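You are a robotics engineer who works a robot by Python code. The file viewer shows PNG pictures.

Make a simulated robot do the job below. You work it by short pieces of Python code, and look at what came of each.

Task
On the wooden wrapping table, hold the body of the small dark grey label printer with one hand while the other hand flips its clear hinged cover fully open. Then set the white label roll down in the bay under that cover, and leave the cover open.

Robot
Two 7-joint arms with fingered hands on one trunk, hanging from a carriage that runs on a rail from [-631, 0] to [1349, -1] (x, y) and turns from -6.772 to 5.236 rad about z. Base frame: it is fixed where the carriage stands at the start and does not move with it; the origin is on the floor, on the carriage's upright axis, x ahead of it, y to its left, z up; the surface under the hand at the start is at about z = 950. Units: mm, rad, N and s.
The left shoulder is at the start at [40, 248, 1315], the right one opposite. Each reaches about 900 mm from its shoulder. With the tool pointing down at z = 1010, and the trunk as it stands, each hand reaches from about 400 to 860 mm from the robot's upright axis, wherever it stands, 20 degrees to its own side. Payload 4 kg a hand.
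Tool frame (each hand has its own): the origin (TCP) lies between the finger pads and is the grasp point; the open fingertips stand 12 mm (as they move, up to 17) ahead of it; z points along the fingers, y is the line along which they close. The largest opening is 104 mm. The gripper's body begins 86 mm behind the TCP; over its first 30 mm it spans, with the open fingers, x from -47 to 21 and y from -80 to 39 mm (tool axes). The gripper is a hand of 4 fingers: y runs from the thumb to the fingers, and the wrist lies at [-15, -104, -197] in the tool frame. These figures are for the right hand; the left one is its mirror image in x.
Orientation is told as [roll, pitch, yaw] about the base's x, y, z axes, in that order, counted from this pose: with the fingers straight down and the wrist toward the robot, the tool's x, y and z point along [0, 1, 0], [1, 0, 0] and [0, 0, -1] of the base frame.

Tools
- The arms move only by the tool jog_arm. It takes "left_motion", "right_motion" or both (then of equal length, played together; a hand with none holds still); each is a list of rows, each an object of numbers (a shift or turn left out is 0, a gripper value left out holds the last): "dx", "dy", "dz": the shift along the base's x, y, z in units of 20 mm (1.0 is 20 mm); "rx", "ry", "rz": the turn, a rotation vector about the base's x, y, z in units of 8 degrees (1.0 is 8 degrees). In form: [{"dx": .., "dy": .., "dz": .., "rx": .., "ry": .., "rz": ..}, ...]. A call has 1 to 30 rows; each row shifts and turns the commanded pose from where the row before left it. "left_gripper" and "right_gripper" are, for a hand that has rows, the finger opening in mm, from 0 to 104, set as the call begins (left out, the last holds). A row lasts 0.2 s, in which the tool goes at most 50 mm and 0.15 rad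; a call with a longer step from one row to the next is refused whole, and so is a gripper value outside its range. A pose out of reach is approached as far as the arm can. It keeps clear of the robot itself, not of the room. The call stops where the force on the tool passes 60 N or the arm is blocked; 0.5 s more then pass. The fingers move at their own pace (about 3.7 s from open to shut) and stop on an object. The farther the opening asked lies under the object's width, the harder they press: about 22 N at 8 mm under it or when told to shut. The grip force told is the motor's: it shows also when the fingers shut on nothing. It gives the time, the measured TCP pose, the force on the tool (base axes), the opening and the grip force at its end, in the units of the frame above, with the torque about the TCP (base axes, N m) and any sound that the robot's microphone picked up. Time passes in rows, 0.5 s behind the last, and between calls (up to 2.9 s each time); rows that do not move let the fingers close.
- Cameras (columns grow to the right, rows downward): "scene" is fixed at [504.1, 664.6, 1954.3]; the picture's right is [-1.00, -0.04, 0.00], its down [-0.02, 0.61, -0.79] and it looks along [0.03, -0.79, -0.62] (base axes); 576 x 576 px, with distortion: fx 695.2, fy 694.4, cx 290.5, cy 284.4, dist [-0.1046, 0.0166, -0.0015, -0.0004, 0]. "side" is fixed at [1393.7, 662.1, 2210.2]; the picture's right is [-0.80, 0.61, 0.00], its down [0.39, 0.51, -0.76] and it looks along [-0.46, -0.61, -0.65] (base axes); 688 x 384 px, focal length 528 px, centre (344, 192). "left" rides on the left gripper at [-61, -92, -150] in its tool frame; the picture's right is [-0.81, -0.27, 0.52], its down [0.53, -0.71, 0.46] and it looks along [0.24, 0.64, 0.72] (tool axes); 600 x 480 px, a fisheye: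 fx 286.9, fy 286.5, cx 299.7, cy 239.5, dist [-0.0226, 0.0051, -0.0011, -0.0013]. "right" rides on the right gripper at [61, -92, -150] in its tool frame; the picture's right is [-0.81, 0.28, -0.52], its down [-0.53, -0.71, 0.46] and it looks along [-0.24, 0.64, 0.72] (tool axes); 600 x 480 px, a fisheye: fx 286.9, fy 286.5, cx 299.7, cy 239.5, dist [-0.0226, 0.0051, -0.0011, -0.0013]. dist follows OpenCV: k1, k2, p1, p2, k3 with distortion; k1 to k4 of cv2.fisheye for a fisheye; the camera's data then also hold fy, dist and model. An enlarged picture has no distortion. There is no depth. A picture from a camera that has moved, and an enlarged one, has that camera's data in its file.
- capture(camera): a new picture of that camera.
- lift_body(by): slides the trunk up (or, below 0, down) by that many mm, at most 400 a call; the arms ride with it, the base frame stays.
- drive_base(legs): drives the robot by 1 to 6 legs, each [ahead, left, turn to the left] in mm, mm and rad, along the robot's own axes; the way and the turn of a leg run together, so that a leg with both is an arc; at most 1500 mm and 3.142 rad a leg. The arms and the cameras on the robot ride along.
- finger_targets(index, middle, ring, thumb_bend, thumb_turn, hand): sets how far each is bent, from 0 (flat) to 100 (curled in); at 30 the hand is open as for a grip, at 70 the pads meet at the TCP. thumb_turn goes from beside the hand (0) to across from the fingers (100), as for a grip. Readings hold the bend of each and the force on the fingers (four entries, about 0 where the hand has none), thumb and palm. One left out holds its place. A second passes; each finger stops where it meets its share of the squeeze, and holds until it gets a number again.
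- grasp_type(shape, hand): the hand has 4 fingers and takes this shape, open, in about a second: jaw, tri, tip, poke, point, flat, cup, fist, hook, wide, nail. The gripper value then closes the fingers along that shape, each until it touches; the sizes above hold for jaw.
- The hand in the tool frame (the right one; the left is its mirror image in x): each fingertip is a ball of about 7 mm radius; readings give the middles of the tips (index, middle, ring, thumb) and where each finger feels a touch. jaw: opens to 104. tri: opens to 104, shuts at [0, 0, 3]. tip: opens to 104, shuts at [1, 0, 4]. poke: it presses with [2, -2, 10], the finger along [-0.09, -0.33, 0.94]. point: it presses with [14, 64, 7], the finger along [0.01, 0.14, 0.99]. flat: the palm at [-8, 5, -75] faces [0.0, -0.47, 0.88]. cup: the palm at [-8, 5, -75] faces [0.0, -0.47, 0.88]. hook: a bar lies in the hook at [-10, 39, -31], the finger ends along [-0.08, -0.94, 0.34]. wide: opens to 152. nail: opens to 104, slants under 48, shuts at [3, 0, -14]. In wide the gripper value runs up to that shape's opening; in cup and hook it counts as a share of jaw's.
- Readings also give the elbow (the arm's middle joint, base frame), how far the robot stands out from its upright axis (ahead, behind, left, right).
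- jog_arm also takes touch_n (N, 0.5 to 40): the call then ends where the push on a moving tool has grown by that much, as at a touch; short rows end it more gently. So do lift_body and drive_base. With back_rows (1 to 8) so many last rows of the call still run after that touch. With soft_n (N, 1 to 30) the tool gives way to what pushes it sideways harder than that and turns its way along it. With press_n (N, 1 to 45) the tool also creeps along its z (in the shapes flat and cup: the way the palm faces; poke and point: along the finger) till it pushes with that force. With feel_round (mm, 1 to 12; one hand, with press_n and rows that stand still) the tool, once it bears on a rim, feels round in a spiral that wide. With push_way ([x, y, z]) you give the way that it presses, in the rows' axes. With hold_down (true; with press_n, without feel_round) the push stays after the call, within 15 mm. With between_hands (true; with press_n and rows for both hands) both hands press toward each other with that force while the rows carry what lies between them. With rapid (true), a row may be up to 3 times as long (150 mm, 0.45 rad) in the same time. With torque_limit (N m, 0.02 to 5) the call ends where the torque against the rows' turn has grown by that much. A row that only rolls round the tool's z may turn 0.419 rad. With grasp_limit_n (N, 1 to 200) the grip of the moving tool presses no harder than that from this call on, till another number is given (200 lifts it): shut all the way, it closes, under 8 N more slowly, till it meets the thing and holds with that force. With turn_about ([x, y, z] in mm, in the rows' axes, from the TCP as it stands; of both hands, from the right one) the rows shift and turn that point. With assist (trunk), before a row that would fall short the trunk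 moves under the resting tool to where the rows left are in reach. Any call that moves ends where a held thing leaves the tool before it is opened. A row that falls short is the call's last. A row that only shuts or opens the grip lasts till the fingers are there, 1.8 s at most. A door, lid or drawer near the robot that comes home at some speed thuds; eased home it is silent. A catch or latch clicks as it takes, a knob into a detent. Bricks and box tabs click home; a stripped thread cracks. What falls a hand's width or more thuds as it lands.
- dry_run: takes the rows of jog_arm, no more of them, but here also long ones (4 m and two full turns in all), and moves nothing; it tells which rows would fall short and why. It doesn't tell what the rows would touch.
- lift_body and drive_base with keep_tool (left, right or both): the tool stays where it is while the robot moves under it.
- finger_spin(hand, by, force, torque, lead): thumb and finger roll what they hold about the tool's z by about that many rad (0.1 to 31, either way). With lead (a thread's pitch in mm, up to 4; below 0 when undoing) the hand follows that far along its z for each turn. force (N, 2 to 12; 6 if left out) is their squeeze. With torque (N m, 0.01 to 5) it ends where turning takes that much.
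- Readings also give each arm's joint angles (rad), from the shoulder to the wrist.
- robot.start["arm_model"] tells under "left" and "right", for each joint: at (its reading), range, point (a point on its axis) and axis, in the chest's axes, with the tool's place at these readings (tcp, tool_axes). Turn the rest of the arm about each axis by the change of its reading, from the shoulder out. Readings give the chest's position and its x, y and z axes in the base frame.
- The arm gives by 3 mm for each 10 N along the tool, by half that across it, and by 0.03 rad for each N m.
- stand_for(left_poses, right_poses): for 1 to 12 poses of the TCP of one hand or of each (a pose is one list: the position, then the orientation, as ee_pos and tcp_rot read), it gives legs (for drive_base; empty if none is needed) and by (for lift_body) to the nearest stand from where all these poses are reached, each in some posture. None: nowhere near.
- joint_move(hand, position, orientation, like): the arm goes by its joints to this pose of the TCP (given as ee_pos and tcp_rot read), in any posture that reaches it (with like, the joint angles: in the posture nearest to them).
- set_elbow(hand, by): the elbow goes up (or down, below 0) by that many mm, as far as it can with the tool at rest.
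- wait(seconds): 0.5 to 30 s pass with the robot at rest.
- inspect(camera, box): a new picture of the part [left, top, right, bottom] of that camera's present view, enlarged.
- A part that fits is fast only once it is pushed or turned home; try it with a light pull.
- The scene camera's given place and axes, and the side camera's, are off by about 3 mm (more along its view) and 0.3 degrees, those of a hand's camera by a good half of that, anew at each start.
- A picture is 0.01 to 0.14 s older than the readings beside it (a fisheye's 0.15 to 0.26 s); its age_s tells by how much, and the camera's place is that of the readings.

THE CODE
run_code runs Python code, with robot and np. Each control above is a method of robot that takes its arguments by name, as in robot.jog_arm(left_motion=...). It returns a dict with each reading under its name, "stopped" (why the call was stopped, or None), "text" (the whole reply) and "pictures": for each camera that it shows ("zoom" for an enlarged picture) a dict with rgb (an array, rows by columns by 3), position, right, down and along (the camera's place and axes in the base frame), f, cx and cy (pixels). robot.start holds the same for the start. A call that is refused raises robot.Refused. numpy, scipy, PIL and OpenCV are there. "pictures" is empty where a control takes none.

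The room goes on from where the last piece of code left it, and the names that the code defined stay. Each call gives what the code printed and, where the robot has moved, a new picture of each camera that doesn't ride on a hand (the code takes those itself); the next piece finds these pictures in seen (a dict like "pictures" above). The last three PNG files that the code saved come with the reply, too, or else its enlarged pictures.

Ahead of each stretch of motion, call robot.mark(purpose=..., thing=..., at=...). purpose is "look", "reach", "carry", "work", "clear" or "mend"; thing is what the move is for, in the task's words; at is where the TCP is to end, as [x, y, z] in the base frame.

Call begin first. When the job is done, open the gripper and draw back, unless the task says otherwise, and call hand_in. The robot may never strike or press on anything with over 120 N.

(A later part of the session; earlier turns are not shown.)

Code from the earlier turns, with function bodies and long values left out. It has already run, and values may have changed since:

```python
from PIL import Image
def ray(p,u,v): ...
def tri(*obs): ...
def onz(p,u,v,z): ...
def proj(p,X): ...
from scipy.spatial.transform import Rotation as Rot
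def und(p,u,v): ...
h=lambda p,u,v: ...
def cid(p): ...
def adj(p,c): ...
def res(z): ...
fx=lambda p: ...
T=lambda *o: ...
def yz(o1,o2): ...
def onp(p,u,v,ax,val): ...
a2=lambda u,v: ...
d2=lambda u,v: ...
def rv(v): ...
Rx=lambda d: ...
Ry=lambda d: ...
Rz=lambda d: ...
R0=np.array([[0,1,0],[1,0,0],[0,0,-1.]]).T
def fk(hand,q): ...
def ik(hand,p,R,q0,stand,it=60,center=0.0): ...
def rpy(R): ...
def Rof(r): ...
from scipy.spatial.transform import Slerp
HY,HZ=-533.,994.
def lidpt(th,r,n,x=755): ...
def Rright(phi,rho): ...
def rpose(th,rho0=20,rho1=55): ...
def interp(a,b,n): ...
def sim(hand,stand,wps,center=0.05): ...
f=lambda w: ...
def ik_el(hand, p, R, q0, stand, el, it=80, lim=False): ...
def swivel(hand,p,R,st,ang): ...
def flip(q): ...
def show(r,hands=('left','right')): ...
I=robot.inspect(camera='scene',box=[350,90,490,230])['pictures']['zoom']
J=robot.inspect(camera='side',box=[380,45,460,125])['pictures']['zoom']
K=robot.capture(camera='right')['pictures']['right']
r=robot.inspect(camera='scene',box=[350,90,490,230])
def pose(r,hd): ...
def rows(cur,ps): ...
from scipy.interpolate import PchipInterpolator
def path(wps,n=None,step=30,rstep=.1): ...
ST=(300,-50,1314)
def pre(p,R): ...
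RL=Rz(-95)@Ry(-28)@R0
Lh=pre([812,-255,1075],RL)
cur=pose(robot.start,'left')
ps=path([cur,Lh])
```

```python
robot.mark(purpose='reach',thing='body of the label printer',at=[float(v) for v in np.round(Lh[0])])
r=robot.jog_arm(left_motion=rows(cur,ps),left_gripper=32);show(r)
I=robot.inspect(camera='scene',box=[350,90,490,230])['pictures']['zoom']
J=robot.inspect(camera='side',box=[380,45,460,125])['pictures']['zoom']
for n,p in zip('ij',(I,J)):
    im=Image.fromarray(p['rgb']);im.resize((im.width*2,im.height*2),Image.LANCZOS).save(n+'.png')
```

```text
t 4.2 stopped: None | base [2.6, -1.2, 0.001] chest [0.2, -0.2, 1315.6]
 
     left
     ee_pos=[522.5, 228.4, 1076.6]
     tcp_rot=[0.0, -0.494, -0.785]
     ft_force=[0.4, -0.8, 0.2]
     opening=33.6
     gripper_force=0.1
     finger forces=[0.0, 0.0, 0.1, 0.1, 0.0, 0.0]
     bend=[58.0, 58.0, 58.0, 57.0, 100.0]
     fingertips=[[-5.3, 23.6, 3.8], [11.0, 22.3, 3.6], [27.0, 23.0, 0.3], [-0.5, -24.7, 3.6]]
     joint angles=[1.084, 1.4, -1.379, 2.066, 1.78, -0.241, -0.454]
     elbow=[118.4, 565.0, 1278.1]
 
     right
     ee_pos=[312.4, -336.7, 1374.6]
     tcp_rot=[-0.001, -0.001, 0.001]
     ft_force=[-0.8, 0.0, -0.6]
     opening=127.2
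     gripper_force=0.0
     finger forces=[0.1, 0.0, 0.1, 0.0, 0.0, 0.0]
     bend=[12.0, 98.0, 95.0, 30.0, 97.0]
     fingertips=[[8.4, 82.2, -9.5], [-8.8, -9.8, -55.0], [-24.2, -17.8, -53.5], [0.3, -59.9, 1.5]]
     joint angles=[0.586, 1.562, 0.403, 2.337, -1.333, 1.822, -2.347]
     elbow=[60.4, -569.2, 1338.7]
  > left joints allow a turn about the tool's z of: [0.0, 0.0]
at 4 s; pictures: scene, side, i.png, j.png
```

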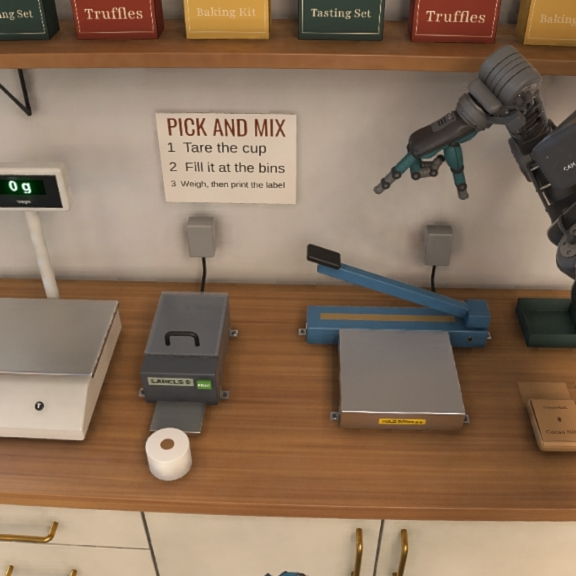

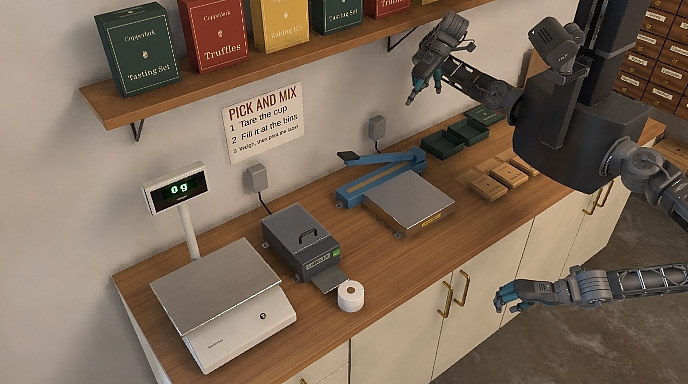

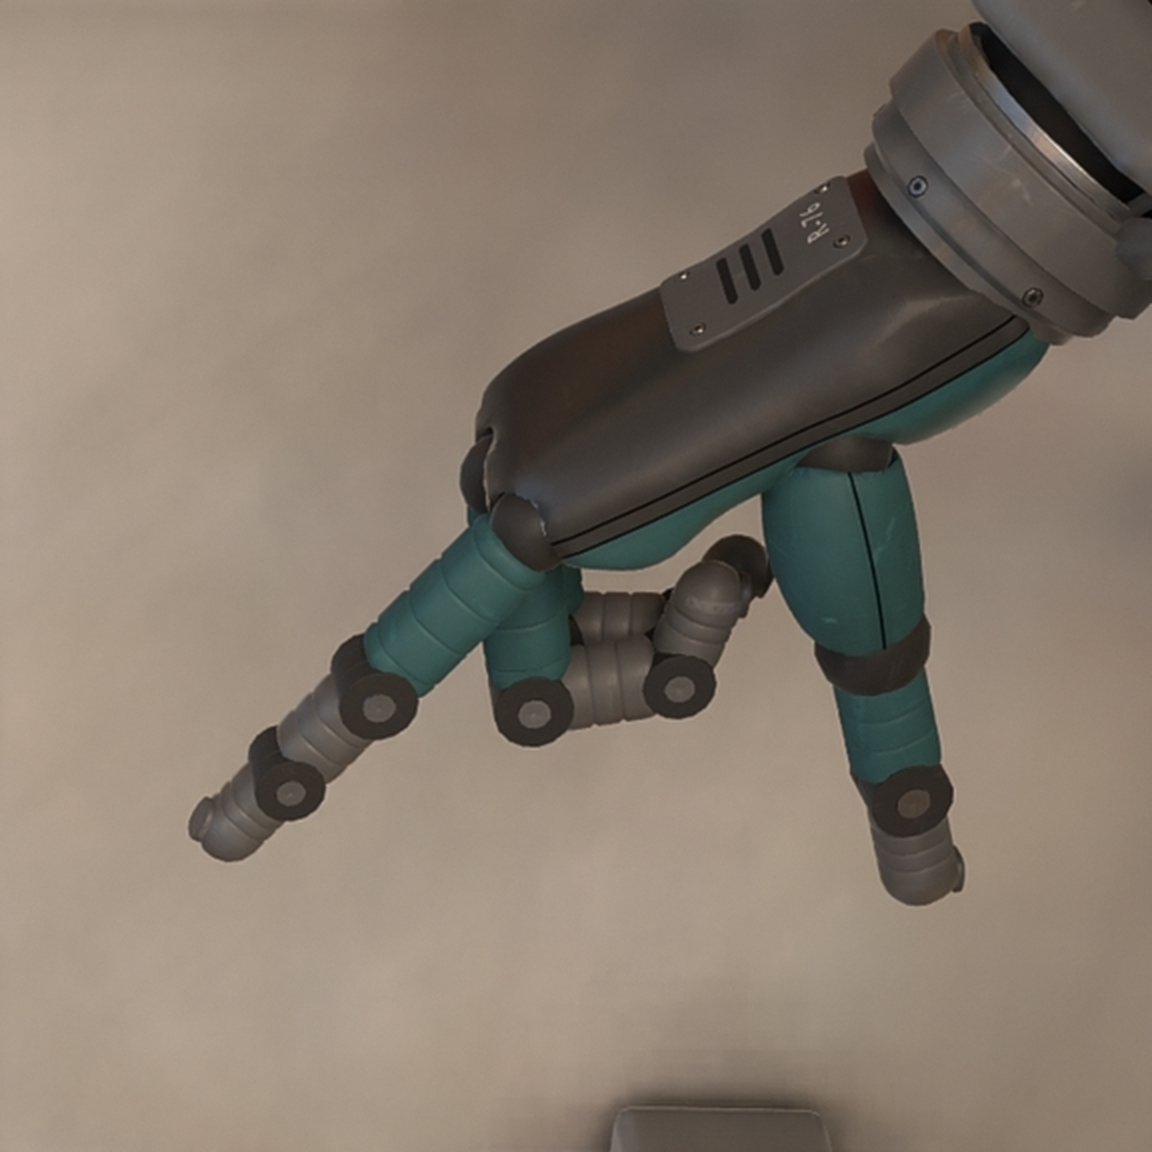

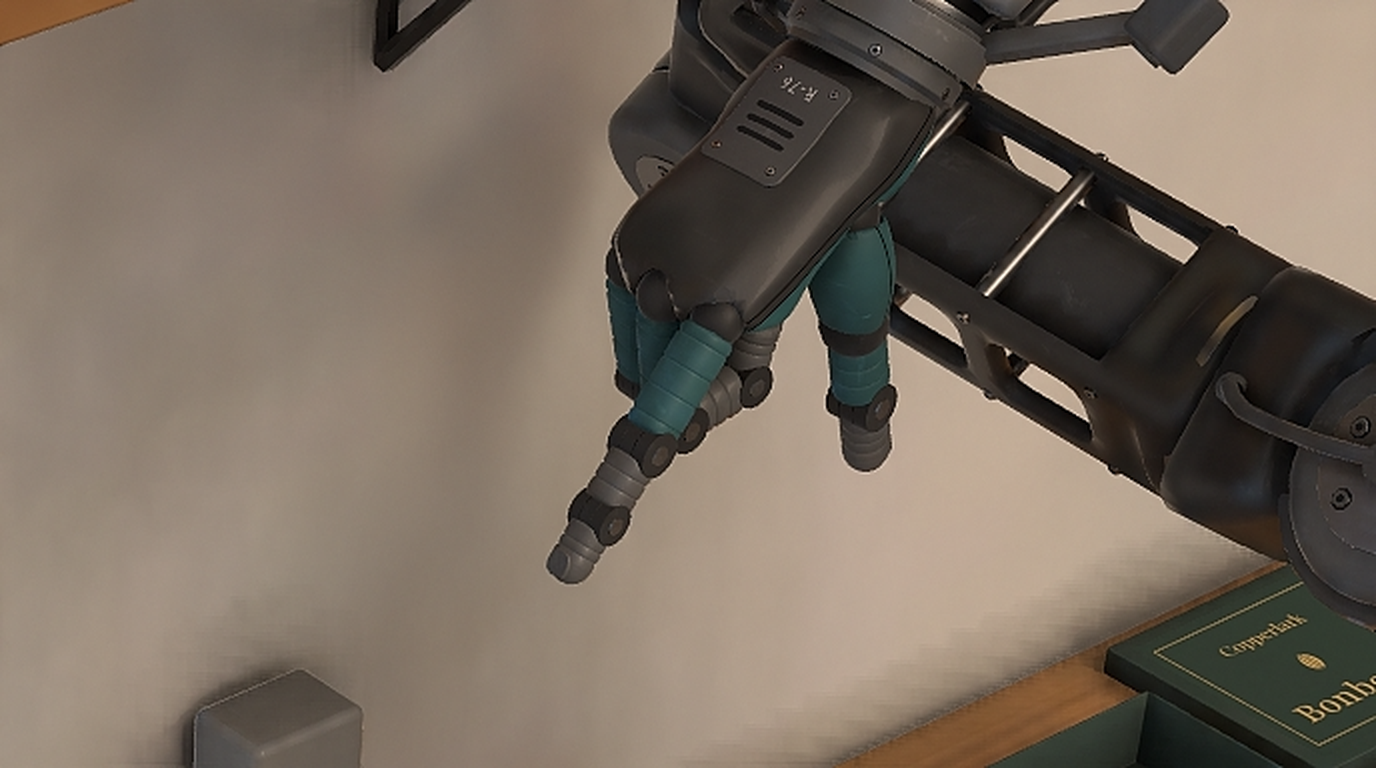

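```python
last=r
pR,RR=pose(r,'right')
for n,a_,b_ in [('tip',(229,828),(570,561)),('DIP side',(291,793),(615,525)),('PIP side',(379,707),(658,455)),('MCP',(528,533),(716,325)),('mid PIP side',(533,714),(693,432)),('mid DIP side',(679,689),(757,386)),('thumb',(917,867),(865,446))]:
    X,e=T(h(I,*a_),h(J,*b_));print(n,np.round(RR.T@(X-pR),1),e)
Sx=seen['scene'];Dx=seen['side']
Sx=robot.capture(camera='scene')['pictures']['scene'];Dx=robot.capture(camera='side')['pictures']['side']
print('sealer grip',T(und(Sx,323,255),(Dx,349,155)),'plate corner',T(und(Sx,340,412),(Dx,405,229)),T(und(Sx,465,415),(Dx,454,203)),'sealer hinge',T(und(Sx,477,306),(Dx,415,153)))
```

```text
tip [ 8.4 84.8 -8.9] [0.9, 0.9]
DIP side [ 15.9  73.9 -21.5] [0.9, 0.9]
PIP side [ 16.4  58.5 -41.4] [0.8, 0.8]
MCP [ 10.5  32.7 -76.2] [0.3, 0.3]
mid PIP side [ -1.3  25.2 -30.5] [0.6, 0.6]
mid DIP side [ -2.5  -3.4 -36.5] [1.0, 1.0]
thumb [ -0.2 -56.2   2. ] [0.9, 0.9]
sealer grip (array([ 479.8, -508.8, 1122. ]), [0.2, 0.2]) plate corner (array([ 441.5, -241. ,  945.9]), [2.1, 2.1]) (array([ 200. , -242.5,  938.7]), [0.9, 0.9]) sealer hinge (array([ 136.2, -523.6,  977. ]), [4.5, 4.5])
at 4 s; pictures: none, as the robot has not moved
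```

```python
TIP=np.array([8.4,82.2,-9.5]);fd=np.array([-.02,.63,.777]);fd/=np.linalg.norm(fd)
sd=np.array([1,0,0.]);sd-=fd*(sd@fd);sd/=np.linalg.norm(sd)
Rf=R0@np.c_[sd,np.cross(fd,sd),fd].T
def caps(*L):
    out=[]
    for a,b in zip(L[:-1],L[1:]):
        a=np.array(a,float);b=np.array(b,float);n=int(np.linalg.norm(a[:3]-b[:3])/max(a[3]*.7,4))+2
        out+=list(np.linspace(a,b,n))
    return out
BODY=caps((10,28,-78,12),(5,-45,-125,20))+caps((-10,28,-80,12),(-15,-45,-125,22))+caps((-33,25,-80,13),(-30,-45,-125,20))+[(-15,-58,-135,40),(-15,-75,-160,40),(-15,-104,-197,58),(66,-102,-162,24),(40,-80,-150,12)]
IDX=np.array(caps((8.4,82.2,-9.5,7.3),(8.7,71.3,-22,7.8),(9.3,56,-42,8.5),(10.5,30,-77,9)))
RH=np.array(BODY+caps((-10,30,-78,9),(-9.5,22.6,-31,8.5),(-9,-6,-37,8),(-9,-10,-55,7))+caps((-33,27,-80,9),(-29,17,-38,8.5),(-26,-10,-39,8),(-24,-18,-54,7))+caps((0,-60,1.5,8),(0,-52,-16,9),(2,-41,-47,12),(2,-28,-85,17)))
def LHs(o):
    y=o/2+6;L=[np.array(b)*[-1,1,1,1] for b in BODY]
    for x0,x1,z in((-5,-10,4),(11,10,4),(27,33,0)):L+=caps((x0,y,z,7.3),((x0+x1)/2,y*.4+33,z-35,8.5),(x1,30,-78,9))
    return np.array(L+caps((0,-y,4,8),(-2,-14-y*.45,-47,12),(-2,-28,-85,17)))
def W(S,p,R):return np.c_[S[:,:3]@R.T+p,S[:,3]]
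def dbox(S,lo,hi):
    q=np.maximum(np.array(lo)-S[:,:3],S[:,:3]-np.array(hi));return (np.linalg.norm(np.maximum(q,0),axis=1)+np.minimum(q.max(1),0)-S[:,3]).min()
def dss(S,U):return (np.linalg.norm(S[:,None,:3]-U[None,:,:3],axis=2)-S[:,None,3]-U[None,:,3]).min()
HND=np.array(caps((730,-360,998,5.3),(730,-360,1019,5.3),(739,-360,1028,5.3),(781,-360,1028,5.3),(790,-360,1019,5.3),(790,-360,998,5.3)))
def tolid(S,th):return np.c_[(S[:,:3]-[0,HY,HZ])@Rx(th)+[0,HY,HZ],S[:,3]]
LID=([686,-534,992],[834,-336,998]);PB=([685,-533,900],[834,-284,991])
def fpose(th,phi,psi,rho,dep=14,off=13,x=760):
    R=Rx(phi-90)@Ry(-psi)@Rz(-rho)@Rf
    n=np.array([0,-np.sin(np.radians(phi)),np.cos(np.radians(phi))])
    tip=lidpt(th,173,34,x)-off*n+dep*(R@fd)
    return tip-R@TIP,R
RL2=Rz(-100)@Ry(-26)@R0;LW=W(LHs(32),[808,-297,992],RL2)
def clr(th,p,R):
    S=W(RH,p,R);Ix=W(IDX,p,R);a=np.vstack([S,Ix])
    return np.array([dbox(tolid(S,th),*LID),dss(tolid(S,th),HND),dbox(tolid(Ix,th),*LID),dbox(a,*PB),dss(a,LW),(a[:,1]-a[:,3]).min()+692,dbox(a,[696,-285,958],[722,-278,978])])
out=[];ths=np.linspace(0,110,12)
import itertools
for f0,f1,p0,p1,r0,r1 in itertools.product((25,32),(98,101),(10,20,30),(0,10,20,30),(0,20,45,70),(50,70,90,110)):
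    c=np.array([clr(t,*fpose(t,f0+(f1-f0)*t/110,p0+(p1-p0)*t/110,r0+(r1-r0)*t/110)) for t in ths]).min(0)
    out.append((min(c[0]/6,c[1]/6,c[3]/12,c[4]/18,c[5]/20),(f0,f1,p0,p1,r0,r1),np.round(c)))
out.sort(key=lambda o:-o[0])
for o in out[:25]:print(o)
```

```text
(np.float64(0.9753264699162646), (32, 98, 20, 0, 0, 110), array([ 6., 22.,  3., 12., 31., 23., 64.]))
(np.float64(0.9753264699162552), (32, 98, 20, 0, 20, 110), array([ 7., 21.,  3., 12., 31., 23., 55.]))
(np.float64(0.9521151644870637), (25, 98, 10, 0, 20, 110), array([ 7., 25.,  3., 12., 17., 23., 48.]))
(np.float64(0.947434529295261), (32, 98, 10, 0, 0, 110), array([ 7., 25.,  3., 11., 25., 23., 67.]))
(np.float64(0.947434529295261), (32, 98, 10, 0, 20, 110), array([ 8., 26.,  3., 11., 25., 23., 56.]))
(np.float64(0.8942736266197231), (25, 98, 10, 0, 0, 110), array([ 6., 25.,  3., 12., 16., 23., 62.]))
(np.float64(0.872862629176583), (32, 98, 10, 10, 20, 110), array([ 5., 24.,  3., 11., 25., 24., 56.]))
(np.float64(0.861380792100956), (32, 98, 20, 0, 45, 110), array([ 8., 24.,  3., 10., 31., 23., 25.]))
(np.float64(0.861380792100956), (32, 98, 20, 10, 45, 110), array([ 6., 24.,  3., 10., 31., 24., 25.]))
(np.float64(0.8378831467898777), (25, 98, 20, 0, 20, 110), array([ 5., 20.,  3., 12., 31., 23., 48.]))
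(np.float64(0.7854894640679353), (32, 98, 30, 0, 45, 110), array([ 5., 20.,  3., 12., 34., 23., 29.]))
(np.float64(0.7235449161736085), (25, 98, 10, 0, 0, 90), array([ 4., 24.,  3., 12., 16., 14., 62.]))
(np.float64(0.7235449161736085), (25, 98, 10, 0, 20, 90), array([ 5., 24.,  3., 12., 17., 14., 48.]))
(np.float64(0.7235449161736085), (32, 98, 10, 0, 0, 90), array([ 5., 24.,  3., 11., 25., 14., 67.]))
(np.float64(0.7235449161736085), (32, 98, 10, 0, 20, 90), array([ 6., 25.,  3., 11., 25., 14., 56.]))
(np.float64(0.7235449161736085), (32, 98, 20, 0, 20, 90), array([ 5., 21.,  3., 12., 31., 14., 55.]))
(np.float64(0.7235449161736085), (32, 98, 20, 0, 45, 90), array([ 6., 24.,  3., 10., 31., 14., 25.]))
(np.float64(0.7144882397894019), (25, 98, 20, 0, 0, 110), array([ 4., 21.,  3., 12., 31., 23., 57.]))
(np.float64(0.6774470998119781), (32, 98, 20, 0, 0, 90), array([ 4., 22.,  3., 12., 31., 14., 64.]))
(np.float64(0.6726945985427305), (32, 98, 10, 10, 0, 110), array([ 4., 23.,  3., 11., 25., 24., 67.]))
(np.float64(0.6559353903025968), (25, 98, 10, 10, 20, 110), array([ 4., 23.,  3., 12., 17., 24., 48.]))
(np.float64(0.638414370261524), (32, 98, 30, 0, 45, 90), array([ 4., 20.,  3., 12., 34., 14., 29.]))
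(np.float64(0.5923087455826668), (25, 98, 20, 0, 20, 90), array([ 4., 20.,  3., 12., 31., 14., 48.]))
(np.float64(0.5855078663789671), (32, 98, 30, 0, 20, 110), array([ 4., 17.,  3., 12., 34., 23., 57.]))
(np.float64(0.5600686160786168), (32, 101, 20, 20, 45, 110), array([ 3., 23.,  5., 10., 31., 13., 25.]))
at 4 s; pictures: none, as the robot has not moved
```

```python
def arc(th,dep=13,off=13):
    phi=th+float(PchipInterpolator([0,50,110,130],[27,-1,-11,-12])(th))
    psi=np.interp(th,[0,60,110],[20,15,18]);rho=np.interp(th,[0,110],[30,105])
    return fpose(th,phi,psi,rho,dep,off)
for t in range(0,121,10):
    p,R=arc(t);print(t,np.round(clr(t,p,R),1),np.round(p+R@[-15,-104,-197]))
def follow(hand,q,st,wps):
    cur=wps[0];out=[]
    for w in wps:
        w=(np.array(w[0],float),w[1]);n=int(max(np.linalg.norm(w[0]-cur[0])/30,Rot.from_matrix(w[1]@cur[1].T).magnitude()/.1))+1;em=0
        for p,R in interp(cur,w,n):
            q,e,P=ik(hand,p,R,q,st,it=25,center=.05);em=max(em,e)
        cur=w;out.append(q);print('   ',hand,np.round(q,2),round(em,3),np.round(P[3]),np.round(P[5]))
    return out
p0,Rr0=arc(0);Rh=(p0+[-15,55,50],Rr0)
for st in [(400,-50,1315),(430,-58,1315)]:
    print(st)
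    q,e,P=swivel('right',*Rh,st,62)
    follow('right',q,st,[Rh]+[arc(t) for t in (0,30,60,90,110)])
    pl,Rl=pose(last,'left');c=(Rz(st[1])@pl+[st[0],0,0],Rz(st[1])@Rl);print(c[0])
    follow('left',np.array(last['left_joint angles']),st,[c,([808,-297,992],RL2),([757,-138,1010],Rz(-110)@R0),([757,-138,938],Rz(-110)@R0),([757,-170,1060],Rz(-105)@R0),([759,-434,1060],Rz(-90)@R0),([759,-434,946],Rz(-90)@R0)])
```

```text
0 [ 21.9  22.    5.6  12.6  31.1 319.7  39.7] [ 640. -162. 1127.]
10 [ 14.9  22.2   6.3  35.5  36.7 312.   54.1] [ 642. -172. 1163.]
20 [  8.1  22.4   7.2  44.8  45.6 299.4  64.6] [ 645. -188. 1199.]
30 [  2.1  21.5   8.3  61.9  70.4 282.5  81.6] [ 648. -211. 1234.]
40 [ -1.7  20.    8.9  84.6 104.9 261.9 104.3] [ 652. -241. 1270.]
50 [ -2.3  18.8   8.2 111.3 109.1 238.5 132.2] [ 656. -279. 1306.]
60 [ -1.7  18.5   7.2 139.6 115.6 212.7 163.8] [ 661. -324. 1338.]
70 [  0.3  18.3   6.1 153.  132.3 185.2 196.2] [ 661. -376. 1362.]
80 [  2.4  18.7   5.3 156.2 156.5 156.9 229.6] [ 661. -432. 1380.]
90 [  4.4  19.8   4.6 156.  186.3 128.6 263.9] [ 661. -491. 1389.]
100 [  5.9  21.3   4.  155.8 220.2  81.4 299. ] [ 662. -553. 1389.]
110 [  7.3  23.3   3.7 155.5 256.7  19.3 334.2] [ 663. -615. 1380.]
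120 [  7.3  23.    3.4 155.1 288.1 -44.  362. ] [ 663. -678. 1360.]
(400, -50, 1315)
    right [ 0.41 -0.03 -1.25  1.99 -0.8  -1.98  0.27] 0.001 [ 353. -270. 1022.] [ 624. -107. 1177.]
    right [ 0.33  0.03 -1.12  1.89 -0.79 -1.75  0.31] 0.0 [ 324. -269. 1011.] [ 639. -162. 1127.]
    right [ 0.28 -0.19 -0.83  1.99 -0.76 -1.79  0.33] 0.0 [ 368. -220. 1019.] [ 648. -210. 1235.]
    right [ 0.52 -0.37 -0.44  1.89 -0.53 -1.98  0.48] 0.025 [ 445. -238. 1070.] [ 660. -326. 1336.]
    right [ 0.87 -0.37  0.04  1.55 -0.24 -1.98  0.78] 0.199 [ 487. -308. 1144.] [ 652. -503. 1388.]
    right [ 1.18 -0.37  0.51  1.12 -0.3  -1.98  0.94] 0.205 [ 504. -349. 1222.] [ 647. -630. 1381.]
[ 910.82107687 -253.44553148 1076.6       ]
    left [ 1.07  1.4  -1.37  2.07  1.75 -0.24 -0.43] 0.0 [ 907.  272. 1280.] [ 942.  -70. 1201.]
    left [ 0.82  1.14 -1.29  2.08  0.84 -0.27  0.28] 0.0 [ 912.  215. 1210.] [ 854. -122. 1123.]
    left [ 0.95  1.45 -1.34  2.48  1.21 -0.75  0.  ] 0.0 [ 898.  288. 1281.] [ 807.  -45. 1207.]
    left [ 0.8   1.37 -1.41  2.36  1.01 -0.63  0.03] 0.0 [ 901.  274. 1252.] [ 807.  -45. 1135.]
    left [ 0.98  1.35 -1.18  2.48  1.24 -0.92  0.18] 0.0 [ 910.  261. 1270.] [ 799.  -73. 1257.]
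    left [ 1.16  0.49 -1.23  1.72  0.95 -1.17  0.46] 0.0 [ 893.   -2. 1204.] [ 774. -330. 1257.]
    left [ 1.    0.47 -1.3   1.6   0.8  -0.97  0.45] 0.0 [ 875.    8. 1158.] [ 774. -330. 1143.]
(430, -58, 1315)
    right [ 0.46 -0.02 -1.36  2.02 -0.72 -1.98  0.3 ] 0.001 [ 351. -272. 1027.] [ 624. -107. 1177.]
    right [ 0.38  0.05 -1.24  1.91 -0.71 -1.74  0.33] 0.0 [ 322. -270. 1017.] [ 639. -162. 1127.]
    right [ 0.31 -0.17 -0.93  2.   -0.68 -1.8   0.33] 0.0 [ 368. -219. 1020.] [ 648. -210. 1235.]
    right [ 0.52 -0.37 -0.54  1.88 -0.44 -1.98  0.5 ] 0.027 [ 443. -240. 1071.] [ 660. -326. 1336.]
    right [ 1.03  0.05 -0.56  1.5   0.65 -1.98  1.32] 0.159 [ 397. -412. 1169.] [ 661. -491. 1389.]
    right [ 1.25  0.13 -0.64  1.02  1.08 -1.81  1.48] 0.001 [ 389. -445. 1237.] [ 663. -615. 1381.]
[ 900.57700072 -322.07157029 1076.6       ]
    left [ 1.07  1.4  -1.37  2.07  1.75 -0.24 -0.43] 0.0 [ 970.  199. 1280.] [ 957. -145. 1201.]
    left [ 0.54  1.3  -1.09  2.25  0.34 -0.3   0.78] 0.0 [ 958.  200. 1225.] [ 854. -122. 1123.]
    left [ 0.7   1.68 -1.21  2.48  1.01 -0.63  0.23] 0.332 [ 940.  267. 1327.] [ 863.  -49. 1191.]
    left [ 0.57  1.52 -1.3   2.48  0.7  -0.57  0.34] 0.245 [ 952.  242. 1281.] [ 813.  -46. 1131.]
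    left [ 0.78  1.59 -1.04  2.48  1.13 -0.82  0.37] 0.344 [ 950.  249. 1313.] [ 860.  -85. 1246.]
    left [ 1.03  0.62 -1.11  1.89  0.85 -1.27  0.58] 0.196 [ 934.  -24. 1183.] [ 774. -330. 1257.]
    left [ 0.88  0.61 -1.2   1.78  0.68 -1.06  0.57] 0.0 [ 918.   -7. 1143.] [ 774. -330. 1143.]
at 4 s; pictures: none, as the robot has not moved
```

```python
def arc(th,dep=13,off=13):
    phi=th+float(PchipInterpolator([0,40,110,130],[27,-4,-11,-12])(th))
    psi=float(PchipInterpolator([0,45,110,130],[20,8,16,18])(th));rho=float(PchipInterpolator([0,50,110,130],[30,85,105,105])(th))
    return fpose(th,phi,psi,rho,dep,off)
for t in range(0,111,10):
    p,R=arc(t);print(t,np.round(clr(t,p,R),1),np.round(p+R@[-15,-104,-197]))
p0,Rr0=arc(0);Rh=(p0+[-15,55,50],Rr0)
for st in [(400,-50,1460),(450,-62,1460),(450,-62,1520)]:
    print(st)
    q,e,P=swivel('right',*Rh,st,75)
    follow('right',q,st,[Rh]+[arc(t) for t in (0,15,30,45,60,75,90,110)])
    pl,Rl=pose(last,'left');c=(Rz(st[1])@pl+[st[0],0,0],Rz(st[1])@Rl);print(c[0])
    follow('left',np.array(last['left_joint angles']),st,[c,([808,-297,992],RL2),([757,-138,1010],Rz(-100)@R0),([757,-138,938],Rz(-100)@R0),([757,-170,1060],Rz(-100)@R0),([759,-434,1060],Rz(-90)@R0),([759,-434,946],Rz(-90)@R0)])
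```

```text
0 [ 21.9  22.    5.6  12.6  31.1 319.7  39.7] [ 640. -162. 1127.]
10 [ 11.6  24.4   6.6  21.7  23.8 310.9  38.4] [ 654. -159. 1151.]
20 [  4.5  24.3   8.2  17.    3.2 297.3  33.7] [ 669. -164. 1176.]
30 [  2.8  22.6   8.6  37.1  30.2 279.9  50.3] [ 682. -179. 1206.]
40 [  4.   22.8   7.   67.   59.  259.6  81. ] [ 691. -207. 1247.]
50 [  6.   23.5   6.2 101.9  58.4 236.7 118. ] [ 694. -248. 1291.]
60 [  7.1  23.9   5.5 135.5  76.5 211.4 156.5] [ 694. -298. 1330.]
70 [  7.8  24.4   4.9 152.5 107.3 184.3 195.1] [ 691. -355. 1361.]
80 [  8.3  24.7   4.5 155.7 143.8 156.4 233.1] [ 686. -417. 1382.]
90 [  8.6  24.8   4.2 155.7 182.1 128.4 269.6] [ 681. -482. 1394.]
100 [  8.4  24.7   3.9 155.6 220.1  84.8 303.7] [ 676. -549. 1394.]
110 [  8.   24.2   3.6 155.3 256.4  18.8 334.5] [ 671. -615. 1383.]
(400, -50, 1460)
    right [ 1.09 -0.02 -2.01  1.72  0.16 -1.98  1.33] 0.014 [ 441. -383. 1297.] [ 624. -107. 1177.]
    right [ 1.02  0.05 -2.    1.56  0.05 -1.8   1.28] 0.0 [ 417. -391. 1278.] [ 639. -162. 1127.]
    right [ 0.89  0.08 -1.77  1.58 -0.08 -1.89  1.44] 0.0 [ 400. -379. 1251.] [ 661. -160. 1163.]
    right [ 0.77  0.09 -1.52  1.61 -0.2  -1.92  1.53] 0.0 [ 383. -365. 1228.] [ 682. -178. 1206.]
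    right [ 0.67  0.1  -1.22  1.68 -0.19 -1.89  1.54] 0.0 [ 370. -354. 1212.] [ 693. -226. 1270.]
    right [ 0.65  0.1  -0.95  1.72 -0.03 -1.86  1.51] 0.0 [ 366. -356. 1212.] [ 694. -298. 1330.]
    right [ 0.68  0.1  -0.73  1.66  0.2  -1.84  1.5 ] 0.0 [ 370. -369. 1223.] [ 689. -385. 1373.]
    right [ 0.77  0.12 -0.56  1.5   0.46 -1.8   1.49] 0.0 [ 375. -391. 1245.] [ 681. -482. 1394.]
    right [ 0.95  0.15 -0.44  1.07  0.79 -1.72  1.38] 0.0 [ 388. -425. 1293.] [ 671. -615. 1384.]
[ 910.82107687 -253.44553148 1076.6       ]
    left [ 0.47  1.18 -1.    1.83  2.13 -0.17 -1.11] 0.0 [ 891.  252. 1335.] [ 942.  -70. 1201.]
    left [ 0.84  0.96 -1.63  1.74  1.89  0.1  -0.86] 0.001 [ 907.  168. 1318.] [ 854. -122. 1123.]
    left [ 1.82  0.99 -2.54  2.31  2.83  0.46 -1.64] 0.59 [ 940.  148. 1484.] [ 783.  -78. 1264.]
    left [ 1.45  0.91 -2.54  2.05  2.83  0.42 -1.52] 0.371 [ 938.  127. 1410.] [ 790.  -40. 1136.]
    left [ 2.13  0.86 -2.54  2.45  2.83  0.49 -1.49] 0.903 [ 926.  123. 1559.] [ 747. -104. 1356.]
    left [ 2.01 -0.1  -2.54  1.62  2.83  0.17 -0.27] 0.754 [ 772. -133. 1575.] [ 694. -352. 1310.]
    left [ 1.67 -0.08 -2.54  1.35  2.83  0.22 -0.45] 0.604 [ 789. -147. 1466.] [ 711. -365. 1200.]
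(450, -62, 1460)
    right [ 1.   -0.03 -2.02  1.79 -0.02 -1.95  1.18] 0.0 [ 407. -368. 1274.] [ 624. -107. 1177.]
    right [ 0.92  0.04 -1.97  1.61 -0.13 -1.74  1.14] 0.0 [ 381. -367. 1253.] [ 639. -162. 1127.]
    right [ 0.76  0.06 -1.72  1.63 -0.29 -1.81  1.26] 0.0 [ 364. -340. 1220.] [ 661. -160. 1163.]
    right [ 0.61  0.04 -1.47  1.66 -0.4  -1.82  1.34] 0.0 [ 355. -311. 1196.] [ 682. -178. 1206.]
    right [ 0.52 -0.01 -1.19  1.72 -0.37 -1.8   1.33] 0.0 [ 357. -289. 1184.] [ 693. -226. 1270.]
    right [ 0.52 -0.06 -0.93  1.73 -0.19 -1.8   1.29] 0.0 [ 370. -286. 1189.] [ 694. -298. 1330.]
    right [ 0.59 -0.1  -0.7   1.65  0.04 -1.82  1.28] 0.0 [ 389. -302. 1207.] [ 689. -385. 1373.]
    right [ 0.73 -0.1  -0.52  1.45  0.31 -1.82  1.3 ] 0.0 [ 401. -336. 1238.] [ 681. -482. 1394.]
    right [ 0.99 -0.07 -0.41  0.94  0.66 -1.74  1.24] 0.0 [ 414. -387. 1305.] [ 671. -615. 1384.]
[ 896.96412176 -354.11281233 1076.6       ]
    left [ 0.47  1.18 -1.    1.83  2.13 -0.17 -1.11] 0.0 [ 982.  145. 1335.] [ 966. -181. 1201.]
    left [ 0.67  1.16 -1.59  1.97  2.16  0.35 -1.15] 0.001 [ 985.  128. 1335.] [ 854. -122. 1123.]
    left [ 1.5   1.29 -2.54  2.43  2.83  0.65 -1.76] 0.201 [1008.  132. 1427.] [ 791.  -46. 1214.]
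    left [ 1.19  1.14 -2.4   2.21  2.75  0.64 -1.57] 0.059 [1004.   97. 1381.] [ 790.  -38. 1135.]
    left [ 1.78  1.31 -2.54  2.48  2.83  0.74 -1.96] 0.703 [1009.  136. 1456.] [ 807.  -92. 1278.]
    left [ 2.18 -0.05 -2.54  1.97  2.83  0.43 -0.2 ] 0.9 [ 789. -182. 1624.] [ 654. -321. 1330.]
    left [ 1.74  0.08 -2.54  1.67  2.83  0.5  -0.6 ] 0.904 [ 848. -201. 1491.] [ 701. -350. 1207.]
(450, -62, 1520)
    right [ 0.91 -0.05 -2.08  1.63 -0.08 -1.85  1.25] 0.0 [ 404. -348. 1311.] [ 624. -107. 1177.]
    right [ 0.82 -0.   -2.    1.42 -0.2  -1.63  1.2 ] 0.0 [ 381. -340. 1289.] [ 639. -162. 1127.]
    right [ 0.67  0.03 -1.74  1.46 -0.35 -1.7   1.33] 0.0 [ 361. -317. 1262.] [ 661. -160. 1163.]
    right [ 0.56  0.02 -1.5   1.51 -0.45 -1.7   1.43] 0.0 [ 351. -294. 1245.] [ 682. -178. 1206.]
    right [ 0.49  0.01 -1.24  1.6  -0.38 -1.68  1.43] 0.0 [ 347. -282. 1237.] [ 693. -226. 1270.]
    right [ 0.49 -0.01 -0.99  1.65 -0.18 -1.67  1.38] 0.0 [ 352. -286. 1241.] [ 694. -298. 1330.]
    right [ 0.55 -0.03 -0.77  1.59  0.07 -1.68  1.34] 0.0 [ 367. -302. 1256.] [ 689. -385. 1373.]
    right [ 0.67 -0.04 -0.59  1.39  0.34 -1.68  1.32] 0.0 [ 382. -333. 1283.] [ 681. -482. 1394.]
    right [ 0.94 -0.06 -0.46  0.85  0.68 -1.61  1.19] 0.0 [ 408. -382. 1352.] [ 671. -615. 1384.]
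[ 896.96412176 -354.11281233 1076.6       ]
    left [ 0.26  1.01 -0.8   1.68  2.16 -0.25 -1.32] 0.0 [ 953.  143. 1341.] [ 965. -181. 1201.]
    left [ 0.13  0.97 -1.    1.77  1.96  0.14 -1.21] 0.0 [ 931.  162. 1318.] [ 854. -122. 1123.]
    left [ 1.1   1.21 -2.27  2.24  2.83  0.62 -1.7 ] 0.001 [1001.  122. 1440.] [ 790.  -38. 1207.]
    left [ 0.88  1.07 -2.15  2.01  2.66  0.59 -1.53] 0.001 [ 988.   98. 1394.] [ 790.  -38. 1135.]
    left [ 1.55  1.11 -2.54  2.36  2.83  0.68 -1.62] 0.246 [1013.   74. 1492.] [ 789.  -83. 1269.]
    left [ 1.97  0.02 -2.54  1.85  2.83  0.49 -0.4 ] 0.874 [ 822. -198. 1622.] [ 671. -337. 1335.]
    left [ 1.5   0.11 -2.54  1.42  2.83  0.46 -0.73] 0.81 [ 855. -194. 1472.] [ 730. -354. 1183.]
at 4 s; pictures: none, as the robot has not moved
```

```python
def arc(th,dep=13,off=13):
    phi=th+float(PchipInterpolator([0,45,110,130],[27,-6,-11,-12])(th))
    psi=float(PchipInterpolator([0,45,110,130],[22,14,18,18])(th));rho=float(PchipInterpolator([0,20,55,110,130],[28,42,85,105,105])(th))
    return fpose(th,phi,psi,rho,dep,off)
RL2=Rz(-100)@Ry(-23)@R0;LW=W(LHs(28),[808,-295,994],RL2)
for t in range(0,111,10):
    p,R=arc(t);print(t,np.round(clr(t,p,R),1),round(dbox(tolid(LW,t),*LID),1))
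Rh=fpose(0,30,28,28,dep=-45);Rh=(Rh[0]+[0,0,28],Rh[1]);print('hover tip',Rh[0]+Rh[1]@TIP,(W(RH,*Rh)[:,2]-RH[:,3]).min())
for st in [(440,-60,1440),(440,-60,1470)]:
    print(st)
    q,e,P=swivel('right',*Rh,st,75)
    qs=follow('right',q,st,[Rh]+[arc(t) for t in (0,15,30,45,60,75,90,110)])
    pl,Rl=pose(last,'left')
    for dz in (0,st[2]-1315):
        c=(Rz(st[1])@pl+[st[0],0,st[2]-1315],Rz(st[1])@Rl);print('keep' if dz else 'plain')
        follow('left',np.array(last['left_joint angles']),st,[c,(c[0]-[0,0,dz],c[1]),([810,-280,1030],RL2),([808,-295,994],RL2),([808,-280,1030],RL2),([757,-138,1010],Rz(-100)@R0),([757,-138,938],Rz(-100)@R0),([757,-200,1060],Rz(-100)@R0),([759,-434,1060],Rz(-90)@R0),([759,-434,946],Rz(-90)@R0)])
```

```text
0 [ 22.   20.9   5.6  12.6  32.1 319.9  42.4] 11.3
10 [ 14.8  21.4   6.7  37.5  36.1 311.1  56.8] 8.8
20 [  6.4  21.6   8.1  42.8  31.4 297.7  64.2] 20.5
30 [ -1.8  19.8   8.7  48.5  33.8 280.2  68.7] 50.3
40 [ -2.5  18.    6.6  66.   66.8 259.6  82.8] 82.7
50 [  2.5  19.2   5.6  97.1  69.9 236.6 114.5] 116.5
60 [  4.1  20.2   5.1 131.2  79.6 211.3 152.4] 146.5
70 [  5.5  21.2   4.7 152.7 106.4 184.3 191.5] 169.5
80 [  6.5  22.1   4.4 155.9 141.3 156.4 230.4] 187.0
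90 [  6.9  22.8   4.1 155.9 179.2 128.4 268. ] 198.6
100 [  7.3  23.2   3.9 155.7 217.2  85.  302.9] 203.8
110 [  7.3  23.3   3.7 155.5 253.4  19.3 334.2] 203.7
hover tip [ 738.87377967 -319.09052295 1064.60799059] 1026.7948917407987
(440, -60, 1440)
    right [ 1.03  0.15 -1.97  1.97 -0.1  -1.84  1.11] 0.0 [ 365. -405. 1263.] [ 583. -140. 1183.]
    right [ 0.91  0.09 -1.9   1.68 -0.17 -1.75  1.05] 0.0 [ 369. -377. 1232.] [ 632. -166. 1127.]
    right [ 0.86  0.11 -1.75  1.74 -0.2  -1.82  1.07] 0.0 [ 361. -373. 1223.] [ 646. -171. 1169.]
    right [ 0.74  0.13 -1.52  1.78 -0.28 -1.82  1.13] 0.0 [ 345. -355. 1200.] [ 657. -192. 1211.]
    right [ 0.58  0.1  -1.21  1.82 -0.29 -1.77  1.26] 0.0 [ 337. -323. 1174.] [ 666. -233. 1263.]
    right [ 0.55  0.03 -0.93  1.83 -0.11 -1.76  1.28] 0.0 [ 350. -311. 1172.] [ 669. -302. 1322.]
    right [ 0.61 -0.01 -0.71  1.73  0.14 -1.79  1.31] 0.0 [ 368. -325. 1189.] [ 667. -387. 1366.]
    right [ 0.74 -0.02 -0.54  1.52  0.41 -1.8   1.35] 0.0 [ 383. -354. 1219.] [ 665. -483. 1388.]
    right [ 0.99 -0.   -0.44  1.01  0.74 -1.74  1.3 ] 0.0 [ 400. -400. 1285.] [ 663. -615. 1381.]
plain
    left [ 1.07  1.4  -1.37  2.07  1.75 -0.24 -0.43] 0.0 [ 986.  180. 1405.] [ 961. -163. 1326.]
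    left [ 1.06  1.4  -1.35  2.07  1.75 -0.24 -0.43] 0.0 [ 986.  180. 1405.] [ 961. -163. 1326.]
    left [ 0.16  1.2  -0.89  2.13  0.14 -0.26  0.79] 0.0 [ 950.  200. 1305.] [ 855. -112. 1171.]
    left [ 0.19  1.09 -0.93  2.01  0.12 -0.23  0.74] 0.0 [ 940.  185. 1275.] [ 853. -127. 1135.]
    left [ 0.15  1.19 -0.88  2.14  0.14 -0.26  0.78] 0.0 [ 949.  200. 1303.] [ 853. -112. 1171.]
    left [ 0.07  1.41 -1.    2.45  0.23 -0.63  0.76] 0.0 [ 960.  229. 1364.] [ 790.  -38. 1207.]
    left [ 0.02  1.26 -1.05  2.24  0.11 -0.56  0.75] 0.0 [ 944.  224. 1314.] [ 790.  -38. 1135.]
    left [ 0.3   1.28 -0.96  2.45  0.54 -0.83  0.58] 0.0 [ 964.  198. 1334.] [ 790. -100. 1257.]
    left [ 0.68  0.56 -1.    1.8   0.58 -1.13  0.49] 0.0 [ 903.   -3. 1227.] [ 774. -330. 1257.]
    left [ 0.57  0.5  -1.06  1.57  0.46 -0.88  0.46] 0.0 [ 876.    4. 1198.] [ 774. -330. 1143.]
keep
    left [ 1.07  1.4  -1.37  2.07  1.75 -0.24 -0.43] 0.0 [ 986.  180. 1405.] [ 961. -163. 1326.]
    left [ 0.56  1.22 -1.07  1.87  2.09 -0.15 -1.02] 0.0 [ 974.  164. 1333.] [ 961. -163. 1201.]
    left [ 1.28  1.23 -2.13  2.13  2.42  0.38 -1.23] 0.001 [ 994.  131. 1386.] [ 855. -112. 1171.]
    left [ 1.14  1.13 -2.03  2.01  2.33  0.39 -1.15] 0.0 [ 990.  108. 1360.] [ 853. -127. 1135.]
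    left [ 1.22  1.24 -2.06  2.14  2.46  0.37 -1.28] 0.0 [ 992.  135. 1381.] [ 853. -112. 1171.]
    left [ 1.63  1.33 -2.54  2.48  2.83  0.63 -1.9 ] 0.421 [ 992.  162. 1420.] [ 789.  -51. 1226.]
    left [ 1.34  1.14 -2.49  2.24  2.82  0.61 -1.6 ] 0.257 [ 995.  110. 1381.] [ 790.  -38. 1135.]
    left [ 2.05  1.21 -2.54  2.48  2.83  0.81 -1.97] 1.123 [ 996.  127. 1479.] [ 806. -125. 1321.]
    left [ 2.21 -0.06 -2.54  1.95  2.83  0.36 -0.17] 1.011 [ 779. -166. 1613.] [ 657. -326. 1323.]
    left [ 1.83  0.03 -2.54  1.69  2.83  0.46 -0.5 ] 0.857 [ 828. -192. 1497.] [ 687. -350. 1215.]
(440, -60, 1470)
    right [ 1.    0.14 -2.01  1.9  -0.14 -1.8   1.14] 0.0 [ 363. -397. 1282.] [ 583. -140. 1183.]
    right [ 0.86  0.08 -1.92  1.59 -0.21 -1.69  1.08] 0.0 [ 369. -365. 1250.] [ 632. -166. 1127.]
    right [ 0.82  0.1  -1.77  1.66 -0.24 -1.77  1.1 ] 0.0 [ 359. -363. 1243.] [ 646. -171. 1169.]
    right [ 0.7   0.13 -1.54  1.72 -0.32 -1.77  1.17] 0.0 [ 340. -347. 1221.] [ 657. -192. 1211.]
    right [ 0.56  0.11 -1.24  1.77 -0.31 -1.71  1.3 ] 0.0 [ 330. -318. 1199.] [ 666. -233. 1263.]
    right [ 0.52  0.06 -0.96  1.79 -0.12 -1.7   1.32] 0.0 [ 339. -309. 1197.] [ 669. -302. 1322.]
    right [ 0.58  0.02 -0.74  1.71  0.14 -1.72  1.33] 0.0 [ 357. -323. 1211.] [ 667. -387. 1366.]
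    right [ 0.7   0.   -0.56  1.5   0.41 -1.73  1.35] 0.0 [ 373. -350. 1240.] [ 665. -483. 1388.]
    right [ 0.96 -0.   -0.45  0.98  0.74 -1.69  1.27] 0.0 [ 397. -395. 1305.] [ 663. -615. 1381.]
plain
    left [ 1.07  1.4  -1.37  2.07  1.75 -0.24 -0.43] 0.0 [ 986.  180. 1435.] [ 961. -163. 1356.]
    left [ 1.06  1.4  -1.35  2.07  1.75 -0.24 -0.43] 0.0 [ 986.  180. 1435.] [ 961. -163. 1356.]
    left [ 0.08  1.12 -0.83  2.05  0.17 -0.22  0.67] 0.0 [ 936.  202. 1310.] [ 855. -112. 1171.]
    left [ 0.12  1.02 -0.89  1.93  0.16 -0.19  0.63] 0.0 [ 925.  185. 1283.] [ 853. -127. 1135.]
    left [ 0.07  1.12 -0.83  2.06  0.17 -0.23  0.67] 0.0 [ 935.  202. 1309.] [ 853. -112. 1171.]
    left [-0.06  1.33 -0.92  2.37  0.2  -0.61  0.71] 0.0 [ 949.  233. 1368.] [ 790.  -38. 1207.]
    left [-0.08  1.17 -0.97  2.15  0.1  -0.52  0.67] 0.0 [ 928.  229. 1320.] [ 790.  -38. 1135.]
    left [ 0.19  1.23 -0.93  2.39  0.48 -0.8   0.55] 0.0 [ 954.  200. 1344.] [ 790. -100. 1257.]
    left [ 0.61  0.53 -0.97  1.75  0.53 -1.09  0.45] 0.0 [ 890.    3. 1241.] [ 774. -330. 1257.]
    left [ 0.52  0.45 -1.03  1.48  0.43 -0.83  0.42] 0.0 [ 860.    5. 1215.] [ 774. -330. 1143.]
keep
    left [ 1.07  1.4  -1.37  2.07  1.75 -0.24 -0.43] 0.0 [ 986.  180. 1435.] [ 961. -163. 1356.]
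    left [ 0.42  1.15 -0.95  1.81  2.12 -0.18 -1.14] 0.0 [ 962.  163. 1335.] [ 961. -163. 1201.]
    left [ 1.01  1.21 -1.89  2.05  2.36  0.35 -1.24] 0.001 [ 986.  135. 1385.] [ 855. -112. 1171.]
    left [ 0.91  1.11 -1.83  1.93  2.25  0.35 -1.15] 0.0 [ 980.  115. 1358.] [ 853. -127. 1135.]
    left [ 0.98  1.21 -1.86  2.06  2.37  0.35 -1.26] 0.0 [ 986.  137. 1383.] [ 853. -112. 1171.]
    left [ 1.52  1.23 -2.54  2.37  2.83  0.61 -1.73] 0.216 [ 997.  132. 1438.] [ 791.  -49. 1216.]
    left [ 1.21  1.1  -2.41  2.15  2.75  0.6  -1.55] 0.062 [ 991.  102. 1389.] [ 790.  -38. 1135.]
    left [ 1.89  1.04 -2.54  2.48  2.83  0.68 -1.64] 0.712 [ 999.   72. 1503.] [ 772. -119. 1312.]
    left [ 2.13 -0.05 -2.54  1.9   2.83  0.4  -0.24] 0.857 [ 790. -177. 1619.] [ 659. -330. 1330.]
    left [ 1.7   0.05 -2.54  1.59  2.83  0.45 -0.59] 0.856 [ 838. -192. 1488.] [ 703. -355. 1206.]
at 4 s; pictures: none, as the robot has not moved
```

```python
ST=(440,-60,1460);LIFT=145
Rr=fpose(0,32,36,28,dep=-70);Rr=(Rr[0]+[0,0,145],Rr[1])
q,e,P=swivel('right',*Rh,ST,78)
qr=follow('right',q,ST,[Rh,Rr])[-1]
Rr0=pre(*Rr);Rr0=(Rr0[0]-[0,0,LIFT],Rr0[1]);print(Rr0[0],rpy(Rr0[1]))
qa=np.array(last['right_joint angles']);LWn=W(LHs(32),*pose(last,'left'))
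def armS(hand,q,st):
    p,R,P,Ax=fk(hand,q);Rb=Rz(st[1]);o=np.array([st[0],0,st[2]]);P=P@Rb.T+o
    return np.array(caps((*P[1],60),(*P[3],55))+[(*P[3],72)]+caps((*P[4],48),(*P[5],42))),Rb@p+o,Rb@R
a0=pose(last,'right')[0];u=(Rr0[0]-a0);u/=np.linalg.norm(u)
for t in np.linspace(0,1,11):
    S,p,R=armS('right',qa+(qr-qa)*t,(0,0,1315));a=np.vstack([S,W(RH,p,R),W(IDX,p,R)])
    print(round(t,1),np.round(p),'dev',round(np.linalg.norm(np.cross(p-a0,u))),'shelf',round(dbox(a,[50,-692,1523],[1210,-492,1800])),'wall',round((a[:,1]-a[:,3]).min()+692),'zmin',round((a[:,2]-a[:,3]).min()),'left',round(dss(a,LWn)),'sealer',round(dss(a,np.array(caps((140,-512,985,30),(500,-512,1115,30))))))
```

```text
right [ 1.05  0.12 -2.03  1.93 -0.08 -1.82  1.18] 0.0 [ 372. -403. 1286.] [ 583. -140. 1183.]
    right [ 1.08  0.3  -1.81  2.31 -0.11 -1.87  0.94] 0.0 [ 325. -434. 1304.] [ 534. -150. 1304.]
[ 354.8858923    25.42005387 1024.52749826] [-0.65932518 -0.24786988  0.76006314]
0.0 [ 313. -337. 1372.] dev 2 shelf 12 wall 47 zmin 1255 left 566 sealer 263
0.1 [ 347. -234. 1363.] dev 69 shelf 42 wall 49 zmin 1230 left 493 sealer 220
0.2 [ 361. -148. 1394.] dev 150 shelf 84 wall 59 zmin 1197 left 420 sealer 177
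0.3 [ 377.  -96. 1441.] dev 222 shelf 136 wall 74 zmin 1167 left 378 sealer 136
0.4 [ 412.  -73. 1473.] dev 269 shelf 192 wall 96 zmin 1141 left 352 sealer 99
0.5 [ 461.  -56. 1462.] dev 292 shelf 237 wall 123 zmin 1120 left 320 sealer 69
0.6 [ 503.  -28. 1404.] dev 293 shelf 249 wall 154 zmin 1104 left 268 sealer 51
0.7 [ 515.   12. 1309.] dev 263 shelf 257 wall 189 zmin 1093 left 192 sealer 49
0.8 [ 485.   46. 1200.] dev 197 shelf 261 wall 226 zmin 1087 left 110 sealer 62
0.9 [ 424.   54. 1099.] dev 102 shelf 261 wall 265 zmin 1067 left 99 sealer 87
1.0 [ 355.   25. 1025.] dev 0 shelf 261 wall 303 zmin 1001 left 167 sealer 119
at 4 s; pictures: none, as the robot has not moved
```

```python
robot.mark(purpose='reach',thing="label printer's clear hinged cover",at=[float(v) for v in np.round(Rr0[0])])
try:
    r=robot.joint_move(hand='right',position=list(map(float,Rr0[0])),orientation=list(map(float,rpy(Rr0[1]))),like=list(map(float,qr)));show(r);last=r
except robot.Refused as ex: print('refused',ex)
```

```text
t 9.8 stopped: None | base [2.6, -1.2, 0.001] chest [0.1, 0.5, 1313.9]
 
     left
     ee_pos=[522.4, 228.5, 1075.7]
     tcp_rot=[-0.003, -0.489, -0.787]
     ft_force=[0.1, 0.0, 0.0]
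     opening=33.6
     gripper_force=0.1
     finger forces=[0.0, 0.0, 0.0, 0.0, 0.1, 0.0]
     bend=[58.0, 58.0, 58.0, 57.0, 100.0]
     fingertips=[[-5.3, 23.6, 3.8], [11.0, 22.3, 3.6], [27.0, 23.0, 0.3], [-0.5, -24.7, 3.6]]
     joint angles=[1.086, 1.4, -1.379, 2.068, 1.775, -0.244, -0.447]
     elbow=[117.0, 562.6, 1280.6]
 
     right
     ee_pos=[354.8, 26.0, 1023.6]
     tcp_rot=[-0.662, -0.246, 0.761]
     ft_force=[0.2, -0.1, 0.3]
     opening=127.1
     gripper_force=0.1
     finger forces=[0.0, 0.0, 0.1, 0.1, 0.1, 0.1]
     bend=[12.0, 100.0, 100.0, 30.0, 97.0]
     fingertips=[[8.4, 82.2, -9.5], [-9.8, -7.2, -56.9], [-24.6, -10.7, -62.9], [0.3, -59.9, 1.5]]
     joint angles=[1.03, 0.314, -1.777, 2.314, -0.147, -1.861, 0.885]
     elbow=[307.4, -320.4, 1145.4]
at 10 s; pictures: scene, side
```

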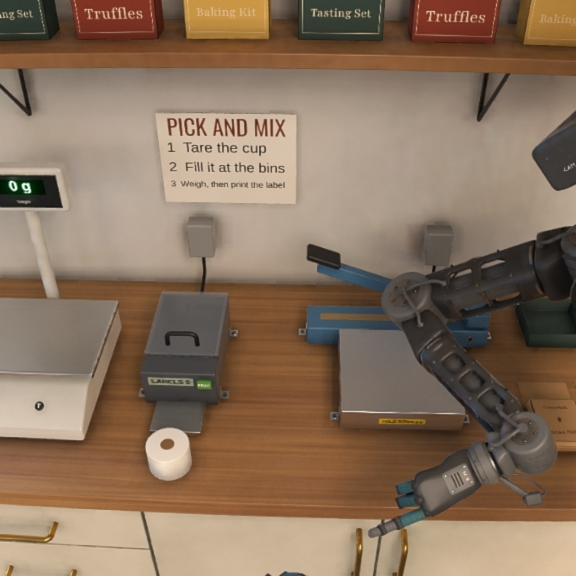

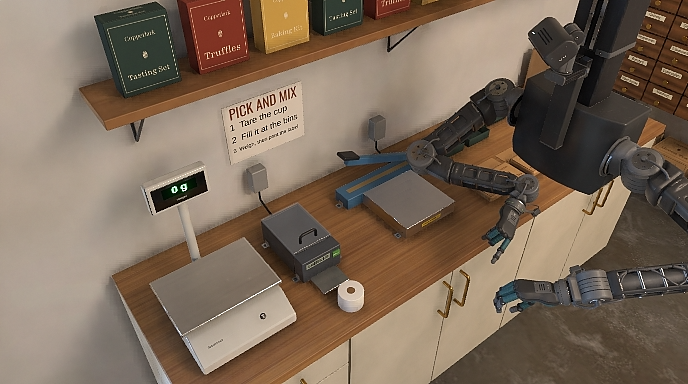

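```python
robot.mark(purpose='reach',thing='label printer',at=[898,-338,1221])
r=robot.lift_body(by=145);print(r['stopped'],r['chest position'])
if not r['stopped']:
    r=robot.drive_base(legs=[[438,0,0],[0,0,-1.047]])
show(r);last=r
```

```text
None [-0.6, -0.3, 1459.9]
t 17.4 stopped: None | base [441.8, 3.6, -1.081] chest [440.4, -0.8, 1458.7]
 
     left
     ee_pos=[889.0, -350.8, 1221.5]
     tcp_rot=[-0.003, -0.491, -1.863]
     ft_force=[-0.2, 0.6, 0.4]
     opening=33.6
     gripper_force=0.0
     finger forces=[0.1, 0.1, 0.0, 0.0, 0.1, 0.0]
     bend=[58.0, 58.0, 58.0, 57.0, 100.0]
     fingertips=[[-5.3, 23.6, 3.8], [11.0, 22.3, 3.6], [27.0, 23.0, 0.3], [-0.5, -24.7, 3.6]]
     joint angles=[1.133, 1.403, -1.428, 2.068, 1.785, -0.239, -0.454]
     elbow=[991.7, 165.5, 1428.3]
 
     right
     ee_pos=[632.1, -300.2, 1170.3]
     tcp_rot=[-0.662, -0.248, -0.314]
     ft_force=[-0.2, -0.4, -0.4]
     opening=127.1
     gripper_force=0.0
     finger forces=[0.1, 0.0, 0.0, 0.1, 0.0, 0.1]
     bend=[12.0, 100.0, 100.0, 30.0, 97.0]
     fingertips=[[8.4, 82.2, -9.5], [-9.8, -7.2, -56.9], [-24.6, -10.7, -62.9], [0.3, -59.9, 1.5]]
     joint angles=[1.031, 0.316, -1.775, 2.316, -0.147, -1.859, 0.885]
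     elbow=[303.9, -425.9, 1291.2]
at 17 s; pictures: scene, side
```

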